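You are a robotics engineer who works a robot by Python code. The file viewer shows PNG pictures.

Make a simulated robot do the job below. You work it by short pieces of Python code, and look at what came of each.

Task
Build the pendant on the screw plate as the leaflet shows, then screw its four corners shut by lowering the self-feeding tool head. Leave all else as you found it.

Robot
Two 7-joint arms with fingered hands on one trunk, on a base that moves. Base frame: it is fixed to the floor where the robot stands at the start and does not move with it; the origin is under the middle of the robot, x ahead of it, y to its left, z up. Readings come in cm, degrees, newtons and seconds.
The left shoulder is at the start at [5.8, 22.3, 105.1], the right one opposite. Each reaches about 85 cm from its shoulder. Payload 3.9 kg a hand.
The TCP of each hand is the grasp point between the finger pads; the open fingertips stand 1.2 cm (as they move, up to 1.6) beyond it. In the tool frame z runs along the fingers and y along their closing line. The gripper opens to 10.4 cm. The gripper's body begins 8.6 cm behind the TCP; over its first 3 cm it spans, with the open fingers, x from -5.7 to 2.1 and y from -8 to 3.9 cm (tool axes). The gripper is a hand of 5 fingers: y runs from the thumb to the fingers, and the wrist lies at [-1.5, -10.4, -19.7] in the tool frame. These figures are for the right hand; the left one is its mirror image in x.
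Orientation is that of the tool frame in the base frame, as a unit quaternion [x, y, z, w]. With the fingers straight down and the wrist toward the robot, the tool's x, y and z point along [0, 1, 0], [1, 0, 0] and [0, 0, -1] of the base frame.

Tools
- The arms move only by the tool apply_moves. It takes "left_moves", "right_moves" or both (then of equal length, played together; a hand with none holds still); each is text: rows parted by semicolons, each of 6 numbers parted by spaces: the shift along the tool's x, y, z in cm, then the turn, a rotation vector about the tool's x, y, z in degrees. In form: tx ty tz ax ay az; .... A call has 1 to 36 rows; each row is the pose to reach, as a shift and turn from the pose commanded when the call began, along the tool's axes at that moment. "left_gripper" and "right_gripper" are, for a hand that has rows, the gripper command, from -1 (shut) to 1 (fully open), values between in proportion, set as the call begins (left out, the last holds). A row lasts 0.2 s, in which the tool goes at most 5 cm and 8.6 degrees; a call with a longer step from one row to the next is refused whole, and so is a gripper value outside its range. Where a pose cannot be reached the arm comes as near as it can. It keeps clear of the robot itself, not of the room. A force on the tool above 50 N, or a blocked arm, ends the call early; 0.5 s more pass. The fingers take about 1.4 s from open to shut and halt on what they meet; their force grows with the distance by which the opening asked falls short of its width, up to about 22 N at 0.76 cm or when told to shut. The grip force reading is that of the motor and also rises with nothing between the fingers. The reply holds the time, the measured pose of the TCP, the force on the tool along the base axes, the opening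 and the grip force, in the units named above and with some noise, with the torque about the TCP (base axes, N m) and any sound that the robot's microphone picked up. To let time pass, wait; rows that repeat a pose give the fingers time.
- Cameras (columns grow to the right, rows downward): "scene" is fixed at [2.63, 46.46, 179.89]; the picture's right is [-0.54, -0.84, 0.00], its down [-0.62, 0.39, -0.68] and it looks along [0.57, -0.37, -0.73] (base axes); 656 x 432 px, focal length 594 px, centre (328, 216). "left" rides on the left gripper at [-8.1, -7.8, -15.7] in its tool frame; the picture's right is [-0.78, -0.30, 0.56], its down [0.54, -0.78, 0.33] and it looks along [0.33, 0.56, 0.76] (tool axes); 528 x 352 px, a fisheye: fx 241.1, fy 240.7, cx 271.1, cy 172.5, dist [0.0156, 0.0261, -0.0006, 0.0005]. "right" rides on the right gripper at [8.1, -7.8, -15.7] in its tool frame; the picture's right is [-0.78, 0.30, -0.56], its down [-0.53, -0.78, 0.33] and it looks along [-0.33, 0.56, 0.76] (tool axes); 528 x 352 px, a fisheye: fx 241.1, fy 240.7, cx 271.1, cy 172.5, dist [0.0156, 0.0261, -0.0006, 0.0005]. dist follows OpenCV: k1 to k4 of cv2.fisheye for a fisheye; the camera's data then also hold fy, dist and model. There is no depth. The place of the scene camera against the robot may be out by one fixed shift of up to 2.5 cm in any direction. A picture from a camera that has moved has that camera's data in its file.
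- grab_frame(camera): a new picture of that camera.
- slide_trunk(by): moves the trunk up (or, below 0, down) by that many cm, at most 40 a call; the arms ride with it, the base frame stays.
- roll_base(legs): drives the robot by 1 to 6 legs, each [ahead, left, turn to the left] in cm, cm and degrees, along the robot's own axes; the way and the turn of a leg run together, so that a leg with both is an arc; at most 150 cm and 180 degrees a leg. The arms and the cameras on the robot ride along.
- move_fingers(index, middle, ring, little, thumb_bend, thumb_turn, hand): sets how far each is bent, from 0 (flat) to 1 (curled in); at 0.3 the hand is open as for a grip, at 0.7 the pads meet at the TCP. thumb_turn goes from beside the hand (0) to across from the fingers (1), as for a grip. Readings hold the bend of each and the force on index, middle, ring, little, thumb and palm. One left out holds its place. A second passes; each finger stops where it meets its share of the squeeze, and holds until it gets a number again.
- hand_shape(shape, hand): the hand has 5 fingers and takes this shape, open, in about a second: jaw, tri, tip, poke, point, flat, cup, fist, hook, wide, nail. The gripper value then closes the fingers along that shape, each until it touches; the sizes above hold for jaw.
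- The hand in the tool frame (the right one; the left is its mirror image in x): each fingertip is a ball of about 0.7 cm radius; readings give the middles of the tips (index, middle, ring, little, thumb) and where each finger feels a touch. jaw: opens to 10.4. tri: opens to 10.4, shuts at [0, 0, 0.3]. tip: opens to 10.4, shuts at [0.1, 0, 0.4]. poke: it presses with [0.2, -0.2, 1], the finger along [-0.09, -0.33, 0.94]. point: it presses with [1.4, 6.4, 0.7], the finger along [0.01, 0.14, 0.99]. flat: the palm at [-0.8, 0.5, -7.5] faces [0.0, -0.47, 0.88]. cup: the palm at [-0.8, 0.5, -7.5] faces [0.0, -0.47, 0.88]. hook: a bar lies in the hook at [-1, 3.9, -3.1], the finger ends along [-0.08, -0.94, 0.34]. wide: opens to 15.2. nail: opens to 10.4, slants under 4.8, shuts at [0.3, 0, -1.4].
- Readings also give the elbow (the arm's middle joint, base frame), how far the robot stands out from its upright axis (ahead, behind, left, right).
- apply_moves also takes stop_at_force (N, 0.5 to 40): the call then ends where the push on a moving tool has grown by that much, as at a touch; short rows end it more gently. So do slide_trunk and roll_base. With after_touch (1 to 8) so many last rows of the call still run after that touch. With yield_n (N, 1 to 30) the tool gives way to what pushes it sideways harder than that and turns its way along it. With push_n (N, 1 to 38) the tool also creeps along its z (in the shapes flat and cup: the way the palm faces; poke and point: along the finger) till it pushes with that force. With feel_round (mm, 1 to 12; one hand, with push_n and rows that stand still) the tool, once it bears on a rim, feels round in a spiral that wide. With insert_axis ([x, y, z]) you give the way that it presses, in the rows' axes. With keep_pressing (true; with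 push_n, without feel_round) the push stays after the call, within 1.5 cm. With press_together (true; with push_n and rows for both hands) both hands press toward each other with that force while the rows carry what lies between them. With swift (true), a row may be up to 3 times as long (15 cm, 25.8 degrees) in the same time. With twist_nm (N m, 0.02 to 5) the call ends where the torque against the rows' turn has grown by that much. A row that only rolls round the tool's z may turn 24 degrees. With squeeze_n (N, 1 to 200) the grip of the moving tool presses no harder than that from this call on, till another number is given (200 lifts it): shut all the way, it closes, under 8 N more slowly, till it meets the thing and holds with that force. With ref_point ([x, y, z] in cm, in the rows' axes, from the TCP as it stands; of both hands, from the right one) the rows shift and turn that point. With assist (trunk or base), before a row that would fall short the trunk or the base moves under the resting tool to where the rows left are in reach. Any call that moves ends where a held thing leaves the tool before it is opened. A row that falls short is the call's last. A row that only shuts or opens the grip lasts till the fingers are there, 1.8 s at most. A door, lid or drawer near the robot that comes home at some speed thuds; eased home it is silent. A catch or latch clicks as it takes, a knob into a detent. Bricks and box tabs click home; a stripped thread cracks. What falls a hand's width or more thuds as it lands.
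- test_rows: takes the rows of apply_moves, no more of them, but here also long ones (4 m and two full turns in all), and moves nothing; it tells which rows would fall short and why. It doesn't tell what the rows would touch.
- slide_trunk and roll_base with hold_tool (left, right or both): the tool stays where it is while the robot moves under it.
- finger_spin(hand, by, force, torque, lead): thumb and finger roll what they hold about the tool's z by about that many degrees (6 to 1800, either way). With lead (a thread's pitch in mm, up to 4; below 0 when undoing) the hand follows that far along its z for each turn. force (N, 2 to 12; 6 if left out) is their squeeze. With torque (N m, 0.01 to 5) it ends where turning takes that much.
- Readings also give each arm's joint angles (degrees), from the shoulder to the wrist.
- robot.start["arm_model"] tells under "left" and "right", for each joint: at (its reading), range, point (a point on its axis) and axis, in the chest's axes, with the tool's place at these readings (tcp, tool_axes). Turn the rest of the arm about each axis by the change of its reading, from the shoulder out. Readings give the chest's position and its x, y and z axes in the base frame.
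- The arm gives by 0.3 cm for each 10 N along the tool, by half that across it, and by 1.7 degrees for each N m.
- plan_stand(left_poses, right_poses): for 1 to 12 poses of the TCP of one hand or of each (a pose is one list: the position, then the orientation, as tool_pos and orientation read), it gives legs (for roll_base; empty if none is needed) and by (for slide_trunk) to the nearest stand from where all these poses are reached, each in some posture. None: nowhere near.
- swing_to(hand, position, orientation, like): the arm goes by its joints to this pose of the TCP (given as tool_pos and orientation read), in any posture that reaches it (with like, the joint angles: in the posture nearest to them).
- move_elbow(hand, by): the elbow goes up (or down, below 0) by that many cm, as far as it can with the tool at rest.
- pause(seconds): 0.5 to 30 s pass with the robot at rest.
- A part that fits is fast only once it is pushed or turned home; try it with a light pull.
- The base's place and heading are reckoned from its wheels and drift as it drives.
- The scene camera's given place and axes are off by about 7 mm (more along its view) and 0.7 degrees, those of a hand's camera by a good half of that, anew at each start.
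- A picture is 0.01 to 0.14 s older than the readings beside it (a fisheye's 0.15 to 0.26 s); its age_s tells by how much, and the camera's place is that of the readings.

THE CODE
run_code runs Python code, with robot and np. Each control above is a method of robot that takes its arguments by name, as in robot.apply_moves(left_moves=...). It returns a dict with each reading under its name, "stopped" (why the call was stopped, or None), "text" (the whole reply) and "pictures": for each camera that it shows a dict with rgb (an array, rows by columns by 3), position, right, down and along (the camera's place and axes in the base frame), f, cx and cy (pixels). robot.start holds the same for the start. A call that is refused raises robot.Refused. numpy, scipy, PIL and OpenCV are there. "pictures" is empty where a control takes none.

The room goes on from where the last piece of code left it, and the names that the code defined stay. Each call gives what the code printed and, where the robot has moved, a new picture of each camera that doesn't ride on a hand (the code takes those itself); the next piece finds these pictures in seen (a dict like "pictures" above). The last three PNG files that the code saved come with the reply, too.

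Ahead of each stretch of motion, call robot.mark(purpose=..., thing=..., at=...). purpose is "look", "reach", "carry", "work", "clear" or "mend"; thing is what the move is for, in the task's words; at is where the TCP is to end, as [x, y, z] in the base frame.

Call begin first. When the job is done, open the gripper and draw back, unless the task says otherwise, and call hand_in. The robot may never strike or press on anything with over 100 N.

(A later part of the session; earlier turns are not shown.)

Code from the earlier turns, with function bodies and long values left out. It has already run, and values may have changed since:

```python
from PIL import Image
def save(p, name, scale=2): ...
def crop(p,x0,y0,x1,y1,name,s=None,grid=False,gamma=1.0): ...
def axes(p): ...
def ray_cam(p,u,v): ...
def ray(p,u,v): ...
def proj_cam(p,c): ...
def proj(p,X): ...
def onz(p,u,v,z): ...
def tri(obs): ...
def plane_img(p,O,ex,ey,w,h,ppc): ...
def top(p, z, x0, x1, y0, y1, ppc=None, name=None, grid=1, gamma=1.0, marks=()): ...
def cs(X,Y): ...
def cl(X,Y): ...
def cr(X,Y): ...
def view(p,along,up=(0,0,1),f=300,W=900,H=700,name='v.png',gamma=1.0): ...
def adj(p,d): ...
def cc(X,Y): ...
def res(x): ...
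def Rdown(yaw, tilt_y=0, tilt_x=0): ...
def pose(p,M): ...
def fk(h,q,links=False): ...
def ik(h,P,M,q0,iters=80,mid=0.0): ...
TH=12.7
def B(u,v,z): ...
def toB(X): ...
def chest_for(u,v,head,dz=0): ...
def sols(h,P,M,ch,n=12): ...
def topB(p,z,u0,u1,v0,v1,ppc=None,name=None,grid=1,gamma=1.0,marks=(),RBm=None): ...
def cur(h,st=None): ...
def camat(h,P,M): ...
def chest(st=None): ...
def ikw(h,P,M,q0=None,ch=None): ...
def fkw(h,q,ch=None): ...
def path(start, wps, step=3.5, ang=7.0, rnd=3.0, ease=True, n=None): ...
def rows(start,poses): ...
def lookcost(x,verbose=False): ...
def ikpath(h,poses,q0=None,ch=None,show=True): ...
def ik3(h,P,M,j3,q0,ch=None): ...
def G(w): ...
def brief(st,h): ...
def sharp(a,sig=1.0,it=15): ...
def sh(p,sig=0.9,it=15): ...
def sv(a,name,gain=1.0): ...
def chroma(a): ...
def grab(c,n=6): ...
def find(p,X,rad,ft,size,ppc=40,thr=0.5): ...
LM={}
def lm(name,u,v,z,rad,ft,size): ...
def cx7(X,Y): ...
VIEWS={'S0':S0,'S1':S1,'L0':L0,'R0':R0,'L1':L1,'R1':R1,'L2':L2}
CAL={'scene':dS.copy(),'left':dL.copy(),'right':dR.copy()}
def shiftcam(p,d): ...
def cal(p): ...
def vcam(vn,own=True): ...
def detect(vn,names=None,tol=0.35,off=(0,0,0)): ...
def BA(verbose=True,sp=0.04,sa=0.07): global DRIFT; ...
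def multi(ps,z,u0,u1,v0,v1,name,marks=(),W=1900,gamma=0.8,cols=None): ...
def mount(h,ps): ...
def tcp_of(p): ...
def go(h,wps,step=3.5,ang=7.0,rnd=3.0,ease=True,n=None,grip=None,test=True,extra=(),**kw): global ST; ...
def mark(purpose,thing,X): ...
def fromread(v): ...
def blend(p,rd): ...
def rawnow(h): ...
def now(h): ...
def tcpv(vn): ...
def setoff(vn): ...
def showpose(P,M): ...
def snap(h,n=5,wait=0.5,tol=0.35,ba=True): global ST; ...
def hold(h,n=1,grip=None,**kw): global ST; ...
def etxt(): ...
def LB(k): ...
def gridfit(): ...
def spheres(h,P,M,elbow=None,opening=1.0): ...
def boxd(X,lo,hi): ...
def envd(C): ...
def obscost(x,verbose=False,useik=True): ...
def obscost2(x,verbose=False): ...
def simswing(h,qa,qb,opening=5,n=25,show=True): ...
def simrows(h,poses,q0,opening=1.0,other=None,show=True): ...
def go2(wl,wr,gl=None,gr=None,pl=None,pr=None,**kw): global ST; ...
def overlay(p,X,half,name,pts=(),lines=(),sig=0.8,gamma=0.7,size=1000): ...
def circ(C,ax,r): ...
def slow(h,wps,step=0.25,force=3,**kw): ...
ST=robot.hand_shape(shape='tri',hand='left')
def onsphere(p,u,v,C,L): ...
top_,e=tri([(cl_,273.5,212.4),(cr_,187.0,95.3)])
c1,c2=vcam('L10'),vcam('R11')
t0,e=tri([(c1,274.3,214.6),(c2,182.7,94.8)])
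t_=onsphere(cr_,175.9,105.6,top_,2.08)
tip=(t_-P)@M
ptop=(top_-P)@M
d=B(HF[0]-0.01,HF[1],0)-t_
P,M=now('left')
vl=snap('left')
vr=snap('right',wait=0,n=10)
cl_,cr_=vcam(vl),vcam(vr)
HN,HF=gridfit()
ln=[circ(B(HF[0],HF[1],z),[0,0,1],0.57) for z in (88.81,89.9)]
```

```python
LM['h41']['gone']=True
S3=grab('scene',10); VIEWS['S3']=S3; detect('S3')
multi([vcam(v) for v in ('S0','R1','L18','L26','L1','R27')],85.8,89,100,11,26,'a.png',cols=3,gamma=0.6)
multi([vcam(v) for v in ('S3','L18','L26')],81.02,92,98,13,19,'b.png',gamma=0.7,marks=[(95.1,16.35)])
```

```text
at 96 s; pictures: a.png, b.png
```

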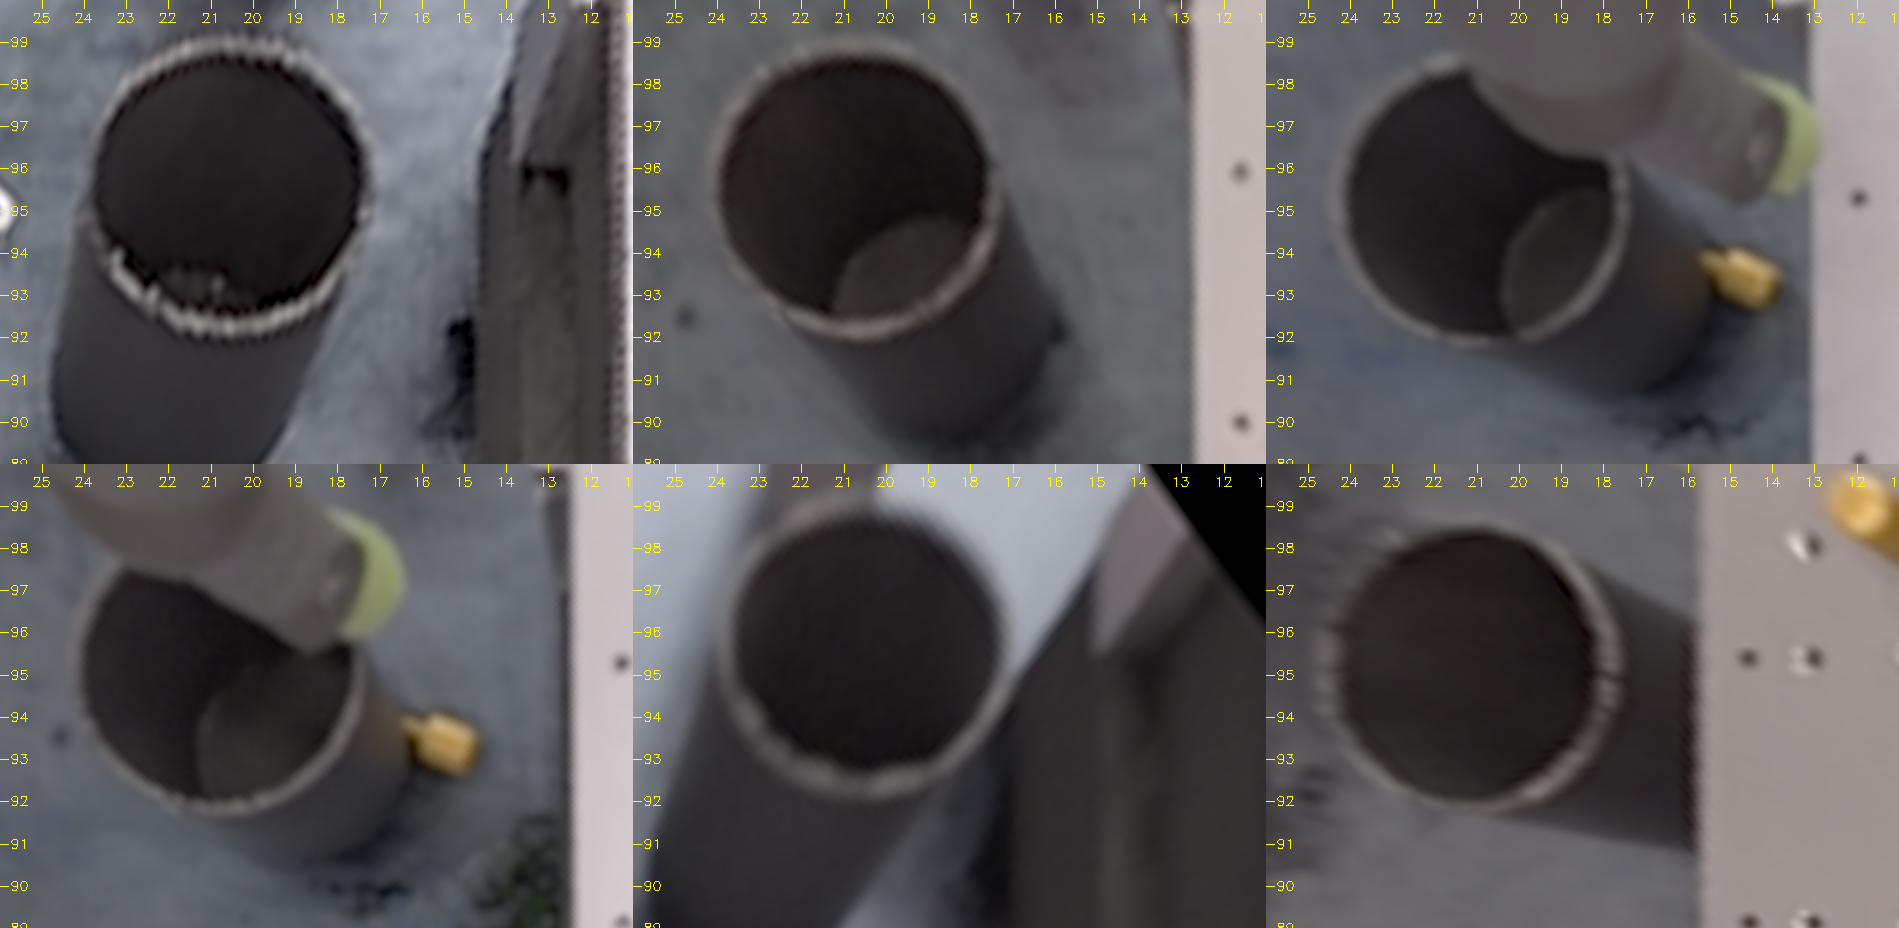

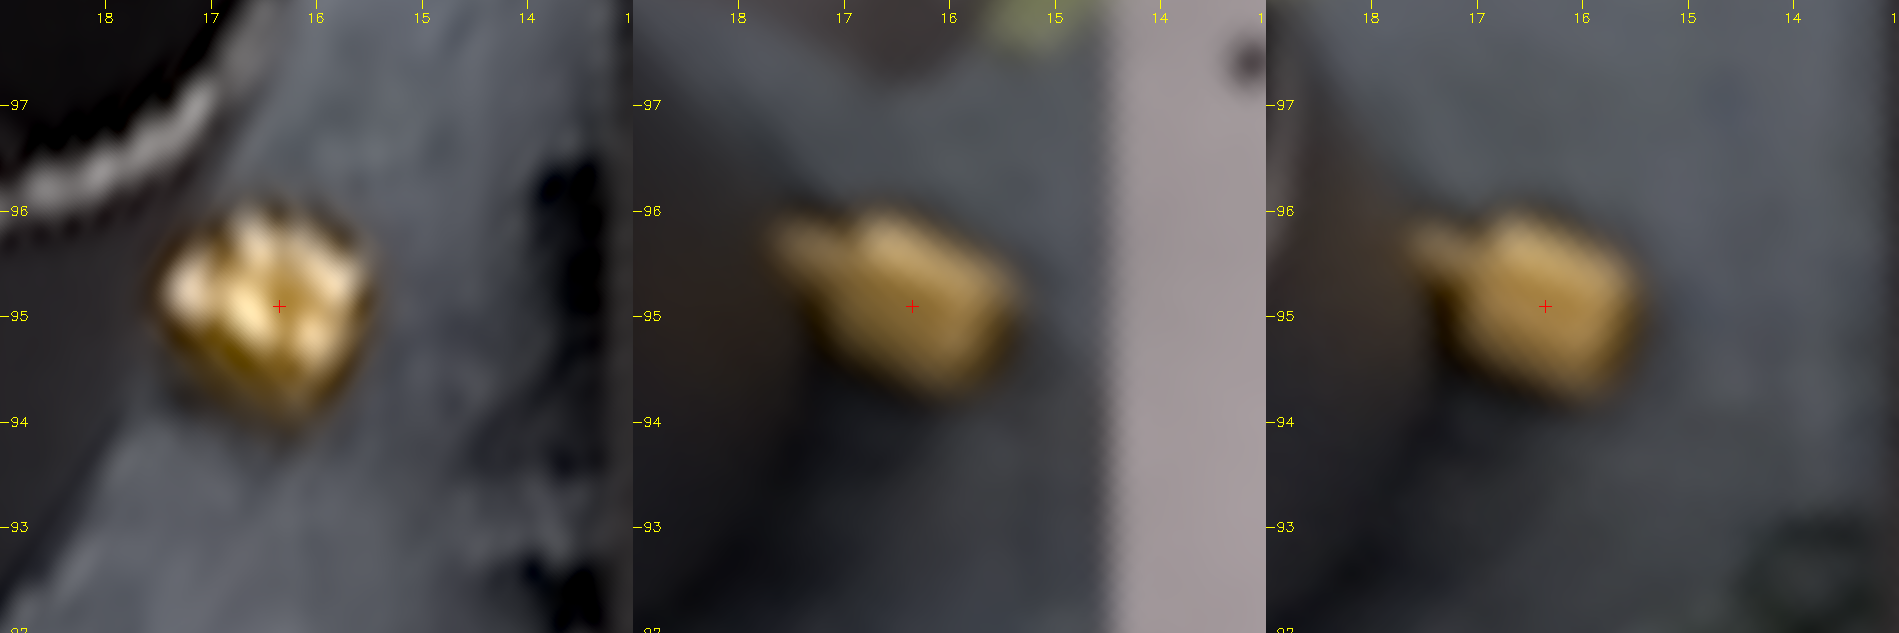

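```python
PF=B(95.05,16.22,81.02); Mt=Rdown(TH-14)
mark('mend','fallen pin',PF+[0,0,0.7])
ST=robot.hand_shape(shape='tip',hand='left')
go('left',[(B(95.0,15.9,91),Mt)],grip=G(2.1),n=6)
ST=robot.move_fingers(hand='left',middle=0.14,ring=0.14,little=0.14)
print(ST['left_fingertips'],ST['left_bend'],ST['left_shape'])
vl=snap('left'); vr=snap('right',wait=0)
crop(VIEWS[vl],0,0,528,352,'a.png',grid=20); crop(VIEWS[vr],60,0,330,150,'b.png',grid=20,gamma=0.7)
```

```text
left t 99.6 B [95.24 15.99 90.97] yaw -13.8 zax [ 0.  0. -1.] F [-0.27  0.16  0.7 ] T [ 0.02 -0.01  0.  ] w 2.44 gf 4.3 ff [0.0, 0.0, 0.0, 0.1, 0.1, 0.0]
   q [108.0, 24.0, -92.9, 71.3, 74.5, -62.5, 38.7] elbow [ 63.03  40.74 109.41] tips [-0.1, 1.8, 0.39] [0.03, -1.93, 0.2] stopped: None
["left joints allow a turn about the tool's z of: [60.0, -80.0]"]
[[-0.11, 1.15, 0.31], [1.04, -0.07, -3.7], [2.69, -0.51, -4.44], [3.68, -0.69, -5.12], [0.07, -1.4, 0.24]] [0.68, 0.87, 0.88, 0.89, 0.63, 1.0] fingers
L28 landmarks 23 TCP [95.12 15.92 91.1 ] yaw -14.01 zax [0.0031, 0.0032] VD [-0.02 -0.05 -0.02 -0.03 -0.   -0.  ] F [ 0.17 -1.06  0.5 ] w 1.08
R29 landmarks 23 TCP [100.69  -5.52  96.16] yaw 63.47 zax [0.3388, 0.061] VD [-0.01 -0.02 -0.02  0.    0.01  0.01] F [ 0.52 -0.42 -1.  ] w 1.15
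at 101 s; pictures: scene, a.png, b.png
```

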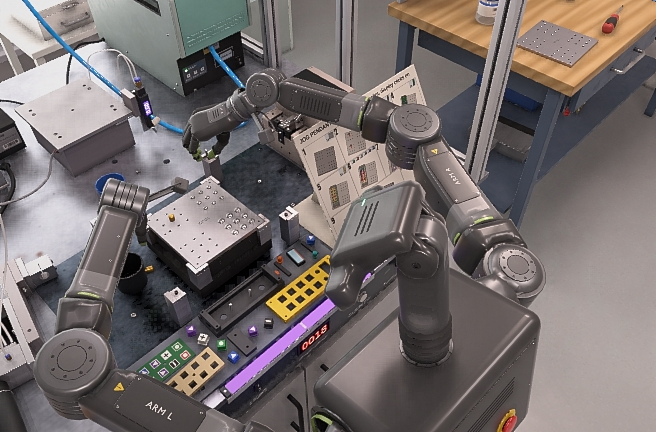

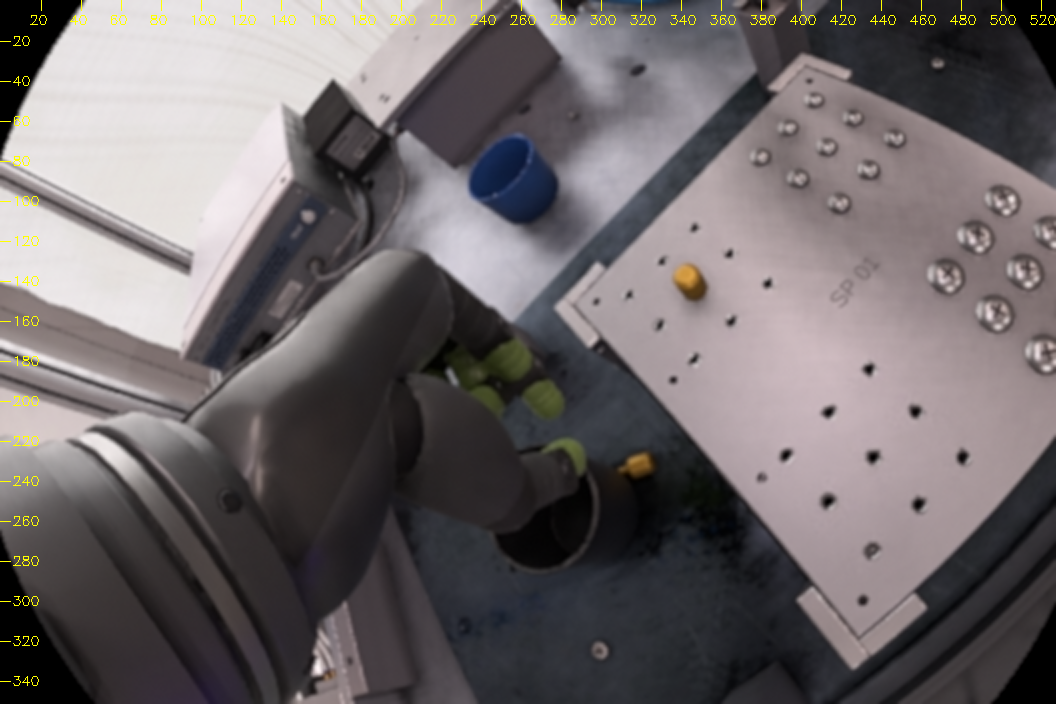

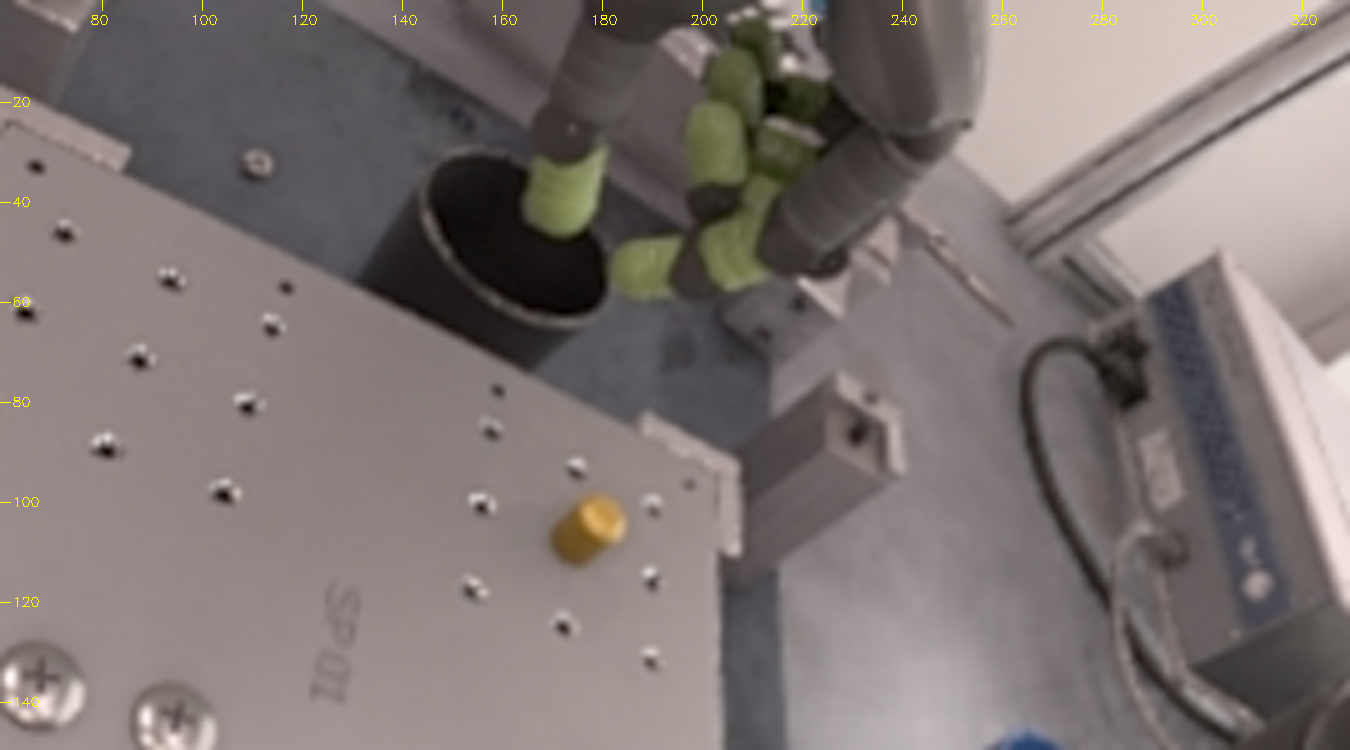

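```python
print(ST['left_bend'],ST['left_finger forces'],ST['left_fingertips'])
ST=robot.move_fingers(hand='left',index=0.6,middle=0.14,ring=0.14,little=0.14,thumb_bend=0.6,thumb_turn=1.0)
print(ST['time'],ST['left_fingertips'],ST['left_bend'],ST['left_shape'],ST['left_grip_width'],ST['left_finger forces']); etxt()
```

```text
[0.68, 0.84, 0.85, 0.86, 0.63, 1.0] [0.1, 0.0, 0.1, 0.1, 0.1, 0.0] [[-0.11, 1.15, 0.31], [0.9, 0.26, -3.22], [2.7, -0.29, -3.93], [3.7, -0.49, -4.58], [0.07, -1.4, 0.24]]
102.8 [[-0.63, 2.04, 0.27], [1.0, 0.97, -2.14], [2.68, 0.49, -2.79], [3.79, 0.2, -3.46], [-0.06, -2.14, 0.36]] [0.61, 0.77, 0.79, 0.79, 0.6, 1.0] fingers 2.65 [0.1, 0.0, 0.0, 0.0, 0.1, 0.0]
at 103 s; pictures: scene
```

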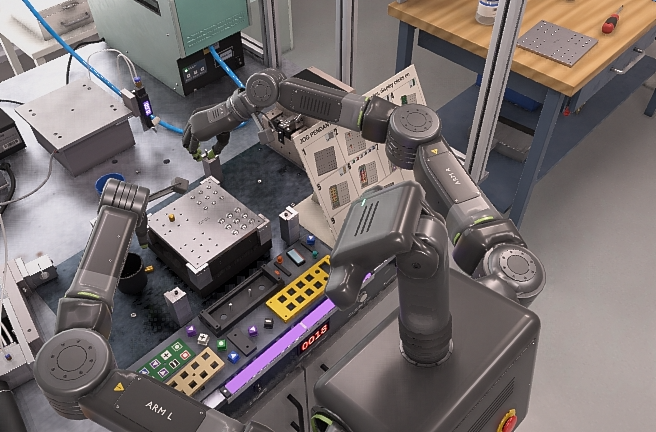

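```python
for i in range(2):
    ST=robot.pause(seconds=1.5)
    print(ST['time'],ST['left_fingertips'],ST['left_bend'],ST['left_grip_width'],ST['left_finger forces'],ST['left_grasp_force'])
```

```text
104.3 [[-0.63, 2.04, 0.27], [0.95, 3.02, -0.93], [2.74, 2.22, -1.6], [3.89, 1.74, -2.62], [-0.06, -2.14, 0.36]] [0.61, 0.59, 0.67, 0.7, 0.6, 1.0] 2.65 [0.0, 0.0, 0.0, 0.0, 0.0, 0.0] 0.0
105.8 [[-0.63, 2.04, 0.27], [1.06, 5.33, -0.65], [2.85, 4.34, -0.95], [4.09, 3.51, -2.23], [-0.06, -2.14, 0.36]] [0.61, 0.37, 0.44, 0.53, 0.6, 1.0] 2.65 [0.1, 0.1, 0.1, 0.1, 0.1, 0.1] 0.0
at 106 s; pictures: scene
```

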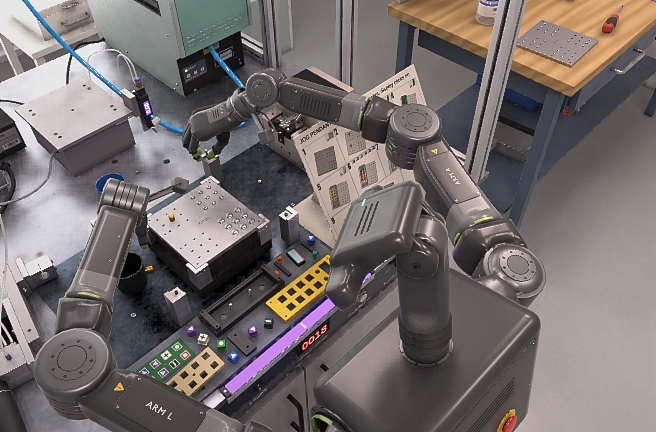

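```python
ST=robot.pause(seconds=2.5)
print(ST['time'],ST['left_fingertips'],ST['left_bend'],ST['left_grip_width'])
Mt=Rdown(TH-14); T=PF-Mt@[-0.28,-0.05,0]; T[2]=81.75; print(toB(T))
if min(t[1] for t in ST['left_fingertips'][1:4])>6:
    go('left',[(T+B(0,-0.35,6.5),Mt),(T+B(0,-0.3,3),Mt),(T+B(0,-0.1,1.3),Mt)],step=0.9,rnd=0.5,stop_at_force=3.5)
    vl=snap('left'); print(ST.get('left_touch'),ST['left_fingertips'])
    crop(VIEWS[vl],0,0,528,352,'a.png',grid=20,gamma=0.8)
    overlay(vcam(vl),PF,45,'b.png',pts=[PF],gamma=0.6)
```

```text
108.3 [[-0.63, 2.04, 0.27], [1.01, 6.76, -0.06], [2.8, 5.89, -0.56], [4.32, 4.51, -2.04], [-0.06, -2.14, 0.36]] [0.61, 0.26, 0.32, 0.45, 0.5, 1.0] 2.6
[95.17 16.48 81.75]
at 108 s; pictures: scene
```

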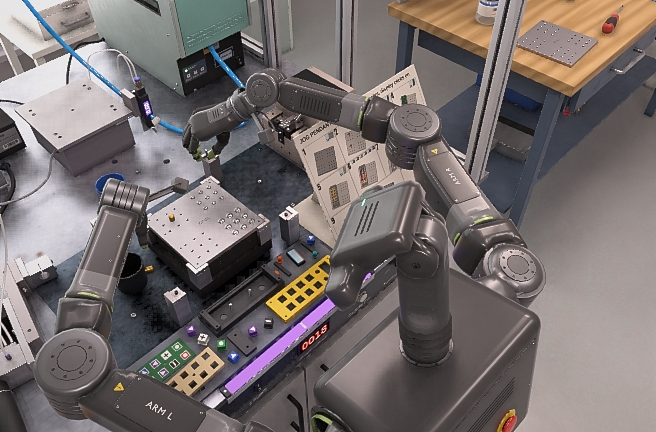

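```python
ST=robot.move_fingers(hand='left',middle=0.14,ring=0.14,little=0.14)
print(ST['time'],ST['left_fingertips'],ST['left_bend'],ST['left_grip_width'],ST['left_finger forces']); etxt()
ST=robot.pause(seconds=1.0)
print(ST['time'],ST['left_fingertips'],ST['left_bend'],ST['left_grip_width'],ST['left_finger forces'])
```

```text
109.7 [[-0.63, 2.04, 0.27], [1.09, 7.56, -0.15], [2.9, 6.61, -0.51], [4.46, 4.99, -2.17], [0.07, -2.05, 0.26]] [0.61, 0.21, 0.26, 0.41, 0.49, 1.0] 2.56 [0.1, 0.0, 0.0, 0.0, 0.0, 0.1]
110.7 [[-0.63, 2.04, 0.27], [1.11, 8.23, -0.27], [2.91, 7.22, -0.74], [4.42, 5.28, -2.12], [0.07, -2.05, 0.26]] [0.61, 0.16, 0.22, 0.38, 0.5, 1.0] 2.54 [0.1, 0.0, 0.1, 0.0, 0.0, 0.0]
at 111 s; pictures: scene
```

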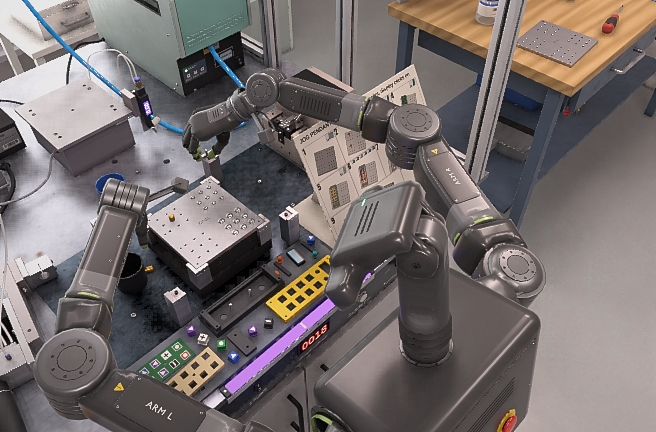

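```python
go('left',[(T+B(0,-0.35,6.5),Mt),(T+B(0,-0.3,3),Mt),(T+B(0,-0.1,1.3),Mt)],step=0.9,rnd=0.5,stop_at_force=3.5)
vl=snap('left'); print(ST.get('left_touch'),ST['left_fingertips'])
crop(VIEWS[vl],0,0,528,352,'a.png',grid=20,gamma=0.8)
overlay(vcam(vl),PF,45,'b.png',pts=[PF],gamma=0.6)
```

```text
left t 114.4 B [95.17 16.36 82.98] yaw -14.0 zax [ 0.  0. -1.] F [-0.38 -0.32  0.  ] T [-0.03  0.02  0.02] w 2.62 gf 0.1 ff [0.0, 0.0, 0.0, 0.0, 0.0, 0.0]
   q [100.1, 24.7, -95.4, 72.0, 67.9, -55.4, 42.1] elbow [ 63.22  41.22 105.38] tips [-0.63, 2.04, 0.27] [0.05, -2.16, 0.35] stopped: None
["left joints allow a turn about the tool's z of: [70.0, -90.0]"]
L30 landmarks 21 TCP [95.15 16.4  83.02] yaw -14.02 zax [0.0019, 0.003] VD [-0.02 -0.03 -0.   -0.01 -0.01 -0.01] F [ 0.41  0.01 -0.1 ] w 2.62
None [[-0.63, 2.04, 0.27], [1.12, 8.65, -0.41], [2.98, 8.15, -1.02], [4.77, 6.74, -2.78], [0.05, -2.16, 0.35]]
at 115 s; pictures: scene, a.png, b.png
```

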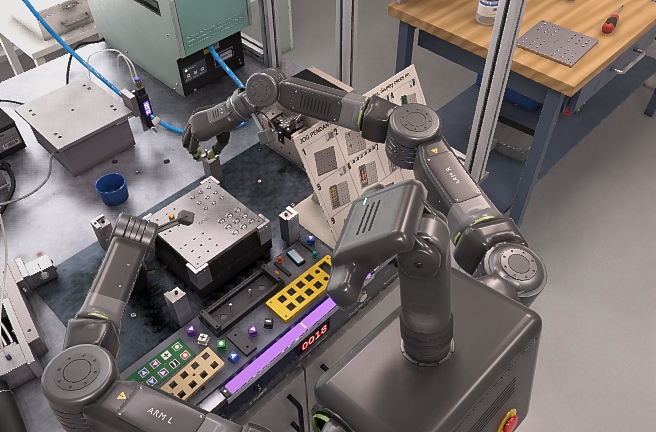

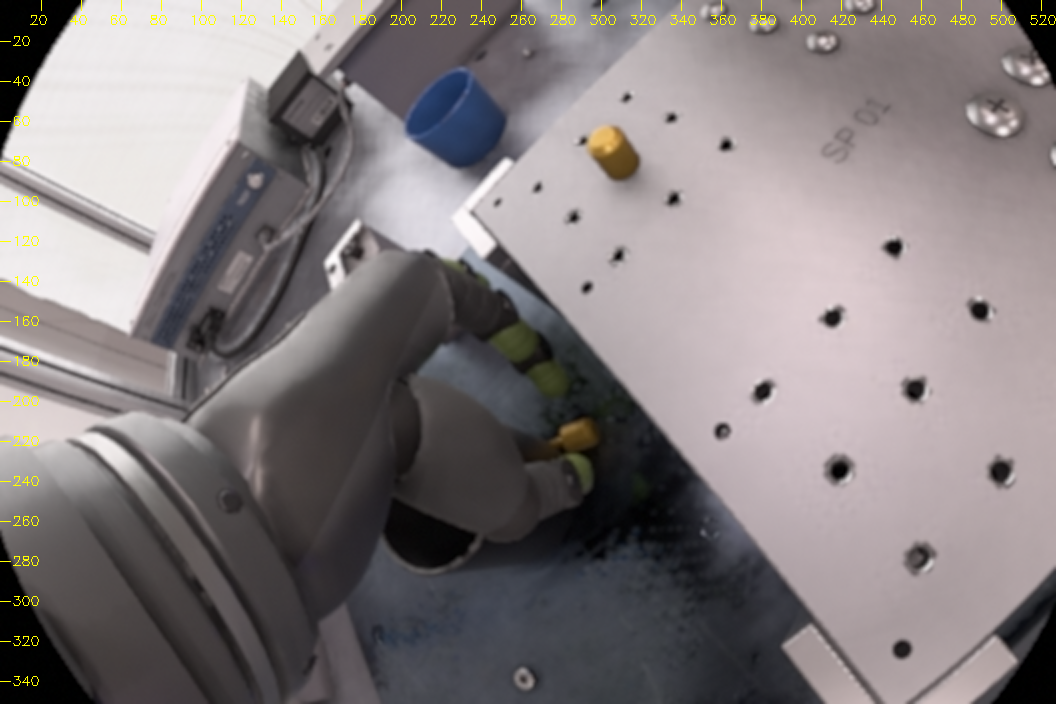

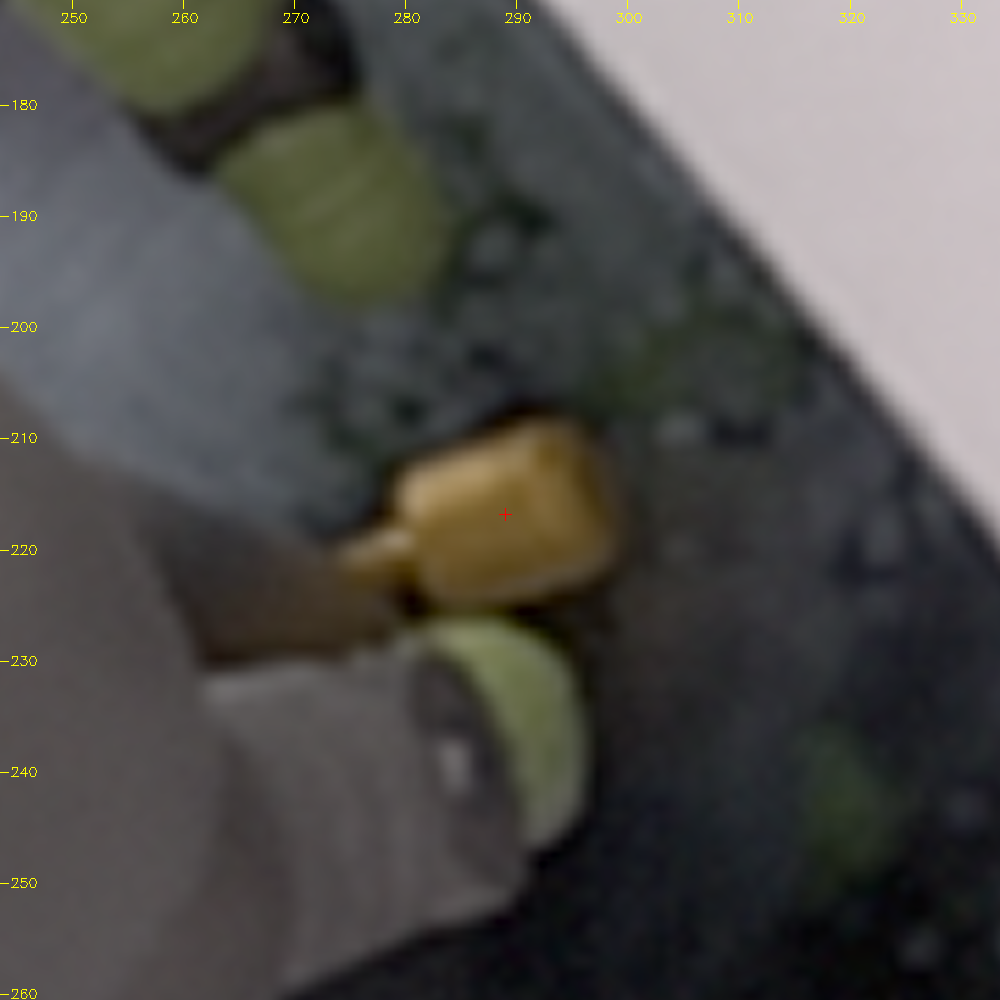

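```python
T=B(95.08,16.3,0)-Mt@[-0.28,-0.05,0]; T[2]=81.55
slow('left',[(T+[0,0,0.8],Mt),(T,Mt)],step=0.25,force=2.5)
P,M=now('left'); print(showpose(P,M),ST.get('left_touch'))
ST=robot.move_fingers(hand='left',index=0.74,thumb_bend=0.72)
for i in range(4):
    print(ST['time'],ST['left_fingertips'][0],ST['left_fingertips'][4],ST['left_bend'],ST['left_grip_width'],ST['left_finger forces'],ST['left_contact_force'],ST.get('left_touch'))
    if min(ST['left_finger forces'][0],ST['left_finger forces'][4])>2.5: break
    ST=robot.pause(seconds=0.7)
vl=snap('left'); print(ST['left_finger forces'],ST.get('left_touch'))
overlay(vcam(vl),PF,35,'b.png',pts=[PF],gamma=0.6)
```

```text
left t 116.5 B [95.18 16.5  81.45] yaw -14.0 zax [-0.01 -0.   -1.  ] F [-0.75 -0.14 -0.8 ] T [-0.03 -0.    0.  ] w 2.62 gf 0.0 ff [0.0, 0.1, 0.0, 0.0, 0.0, 0.0]
   q [98.5, 24.6, -95.4, 71.3, 67.4, -54.3, 41.9] elbow [ 62.93  41.15 104.24] tips [-0.63, 2.04, 0.27] [0.05, -2.16, 0.35] stopped: None
["left joints allow a turn about the tool's z of: [60.0, -90.0]"]
[95.23 16.51 81.47] yaw -14.00 zax [-0.0038, -0.0039] None
117.8 [-0.63, 1.04, 0.18] [0.33, -1.03, 0.33] [0.7, 0.14, 0.15, 0.14, 0.7, 1.0] 0.66 [3.0, 0.1, 0.0, 0.0, 3.5, 0.0] [0.5, -1.2, 0.9] [[-0.48, 0.46, 0.38], None, None, None, [-0.02, -0.59, 0.69]]
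L31 landmarks 21 TCP [95.21 16.52 81.63] yaw -14.00 zax [-0.0043, -0.0031] VD [ 0.02 -0.05  0.   -0.   -0.02 -0.03] F [-0.54 -0.59  0.9 ] w 0.62
[3.3, 0.0, 0.1, 0.1, 4.6, 0.1] [[-0.55, 0.46, 0.39], None, None, None, [0.04, -0.53, 0.77]]
at 118 s; pictures: scene, b.png
```

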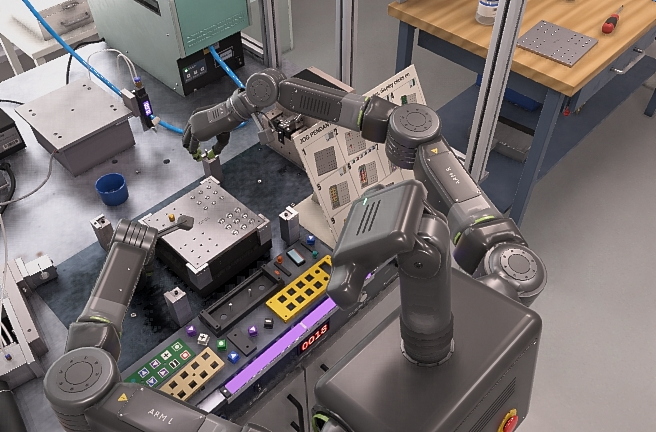

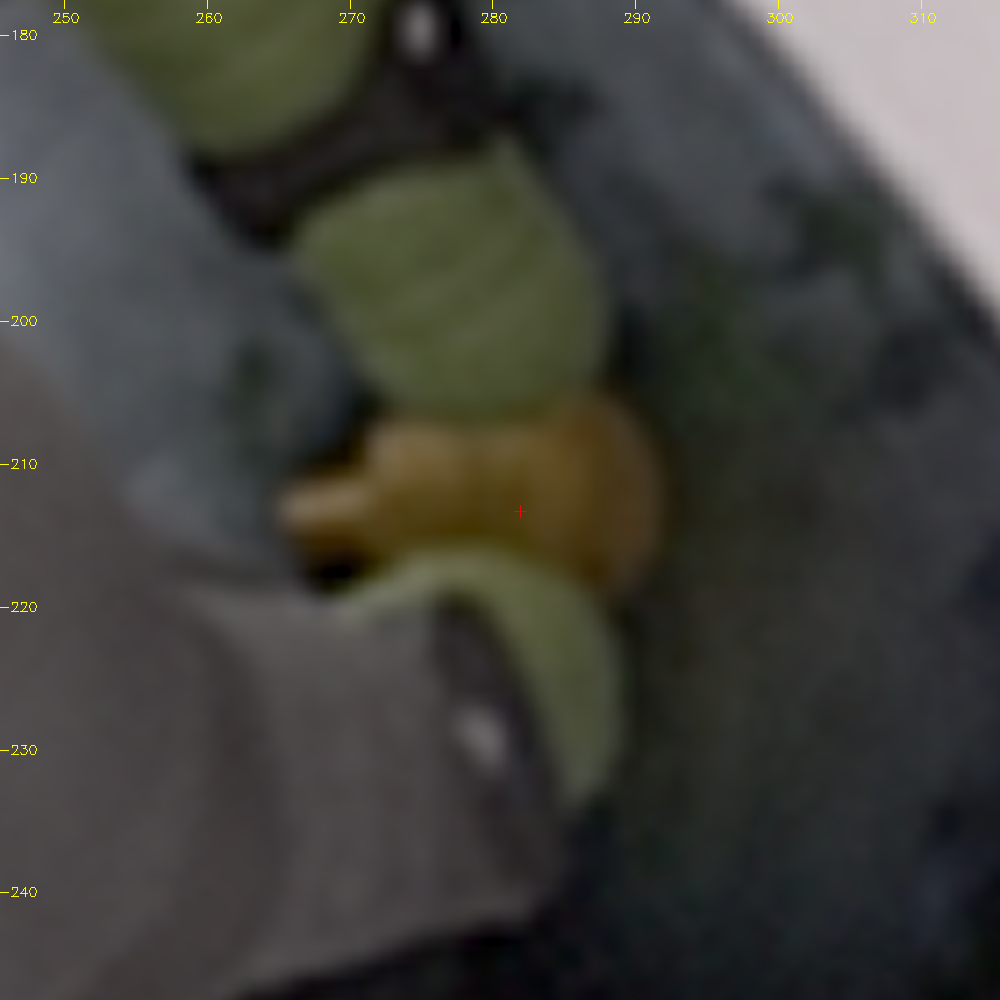

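```python
P,M=now('left'); pc=M.T@(B(95.08,16.3,81.02)-P); print(pc)
M2=Rdown(TH-48); T=B(91.2,4.5,88.81+0.58)-M2@pc; print(toB(T))
mark('mend','fallen pin',T)
go('left',[(P+B(0,-0.1,0.6),M),(P+B(0,-0.4,2.5),M),(P+B(0,-0.4,8.5),M),(P+B(-0.5,-1,11.5),M)],step=1.5,rnd=0.6)
if min(ST['left_finger forces'][0],ST['left_finger forces'][4])>1.5:
    go('left',[(T+[0,0,3.5],M2),(T+[0,0,0.9],M2)],step=2.5,rnd=2)
    vl=snap('left'); vr=snap('right',wait=0); P,M=tcpv(vl)
    Image.fromarray(np.hstack([overlay(vcam(v),P+M@pc,25,None,pts=[P+M@pc],size=900) for v in (vl,vr)])).save('a.png')
```

```text
[-0.24 -0.07  0.61]
[91.43  4.61 90.  ]
left t 120.8 B [94.65 15.66 92.98] yaw -14.0 zax [-0. -0. -1.] F [ 0.2  -0.04  0.7 ] T [ 0.01 -0.02  0.  ] w 0.61 gf 2.4 ff [2.9, 0.1, 0.0, 0.0, 3.0, 0.0]
   q [109.8, 23.8, -92.3, 71.4, 76.4, -64.2, 38.4] elbow [ 62.73  40.97 110.36] tips [-0.71, 0.91, 0.23] [0.18, -0.99, 0.38] stopped: None
["left joints allow a turn about the tool's z of: [70.0, -80.0]"]
left t 122.7 B [91.45  4.53 90.89] yaw -47.7 zax [ 0.01 -0.   -1.  ] F [-0.02 -0.1  -0.1 ] T [ 0.03 -0.01 -0.02] w 0.61 gf 3.2 ff [3.0, 0.0, 0.0, 0.0, 3.0, 0.0]
   q [103.0, 14.4, -85.4, 65.0, 88.2, -59.1, 4.0] elbow [ 64.47  35.63 107.42] tips [-0.71, 0.91, 0.23] [0.18, -0.99, 0.38] stopped: None
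["left joints allow a turn about the tool's z of: [40.0, -110.0]"]
L32 landmarks 22 TCP [91.41  4.62 90.9 ] yaw -47.68 zax [0.0023, -0.0017] VD [-0.04  0.   -0.01 -0.   -0.   -0.01] F [-0.38  0.6   0.  ] w 0.61
R33 landmarks 17 TCP [100.7   -5.58  96.15] yaw 63.46 zax [0.3386, 0.0622] VD [-0.02 -0.   -0.01 -0.    0.    0.01] F [-0.12 -1.   -0.2 ] w 1.15
at 123 s; pictures: scene, a.png
```

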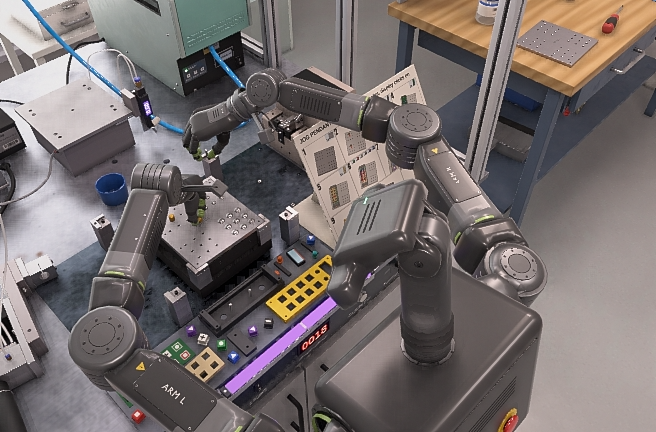

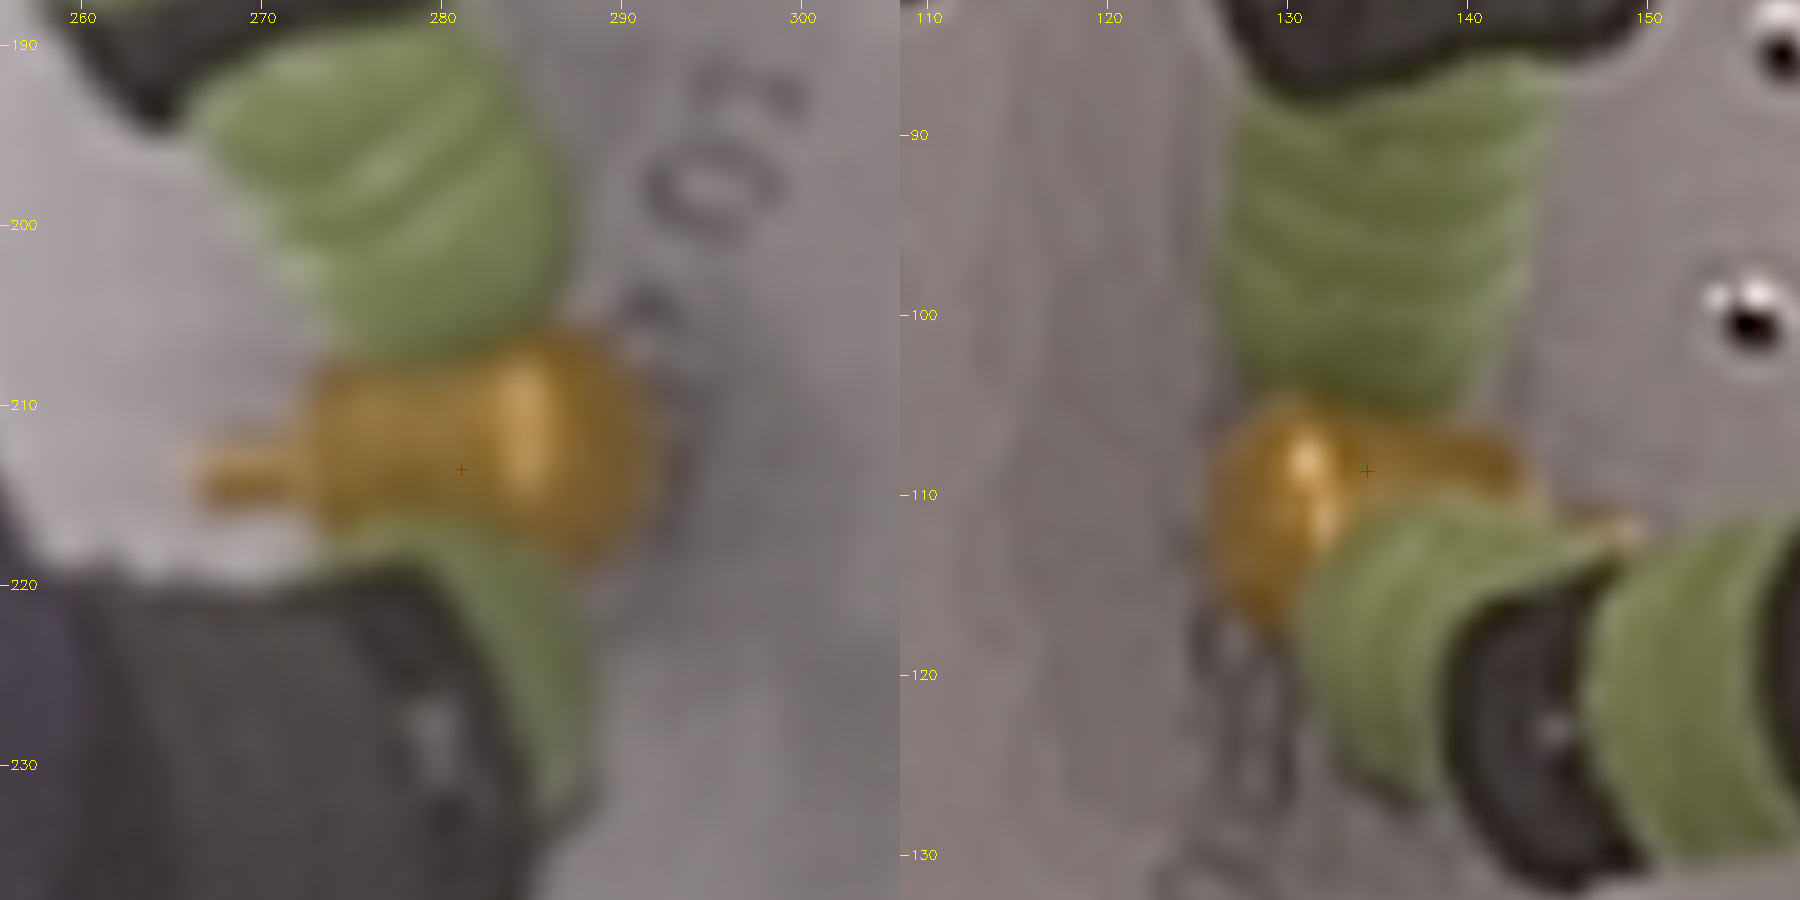

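```python
P,M=now('left')
slow('left',[(P-[0,0,1.15],M)],step=0.2,force=2.5)
print(ST.get('left_touch'),showpose(*now('left')))
ST=robot.move_fingers(hand='left',index=0.64,thumb_bend=0.6)
print(ST['time'],ST['left_fingertips'][0],ST['left_fingertips'][4],ST['left_bend'],ST['left_grip_width'],ST['left_finger forces'],ST['left_contact_force'],ST.get('left_touch'))
vl=snap('left'); vr=snap('right',wait=0); P,M=tcpv(vl); print(ST['left_grip_width'],ST['left_finger forces'])
Image.fromarray(np.hstack([overlay(vcam(v),P+M@pc,30,None,pts=[P+M@pc],size=900) for v in (vl,vr)])).save('a.png')
```

```text
left t 124.8 B [91.43  4.62 90.26] yaw -47.7 zax [ 0. -0. -1.] F [-1.57 -1.49  1.7 ] T [-0.01  0.01 -0.01] w 0.6 gf 3.6 ff [3.9, 0.0, 0.0, 0.0, 3.5, 0.0]
   q [102.3, 14.3, -85.4, 64.9, 87.8, -58.7, 3.9] elbow [ 64.5   35.53 106.94] tips [-0.54, 0.96, 0.19] [0.18, -0.99, 0.38] stopped: stopped in row 6 (left hand): the force on the tool changed by as much as was asked; the commanded pose now lies on the row's line, as far along as the tool got
["left joints allow a turn about the tool's z of: [40.0, -110.0]", "stopped in row 6 (left hand): the force on the tool changed by as much as was asked; the commanded pose now lies on the row's line, as far along as the tool got"]
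[[-0.43, 0.57, 0.44], None, None, None, [0.02, -0.44, 0.53]] [91.42  4.59 90.33] yaw -47.77 zax [0.0029, -0.0027]
126.2 [-0.54, 1.69, 0.15] [0.87, -3.49, 0.4] [0.64, 0.14, 0.15, 0.14, 0.53, 1.0] 3.94 [0.0, 0.1, 0.0, 0.0, 0.0, 0.0] [-0.3, 0.1, -0.2] None
L34 landmarks 19 TCP [91.47  4.62 90.29] yaw -47.69 zax [0.0031, -0.0025] VD [-0.08  0.07 -0.07  0.03  0.01 -0.03] F [-0.09 -0.39 -0.6 ] w 1.52
R35 landmarks 19 TCP [100.69  -5.57  96.16] yaw 63.46 zax [0.3383, 0.0623] VD [-0.01 -0.02 -0.03 -0.01  0.01 -0.  ] F [0.42 0.52 0.2 ] w 1.15
1.52 [0.0, 0.0, 0.0, 0.0, 0.0, 0.0]
at 127 s; pictures: scene, a.png
```

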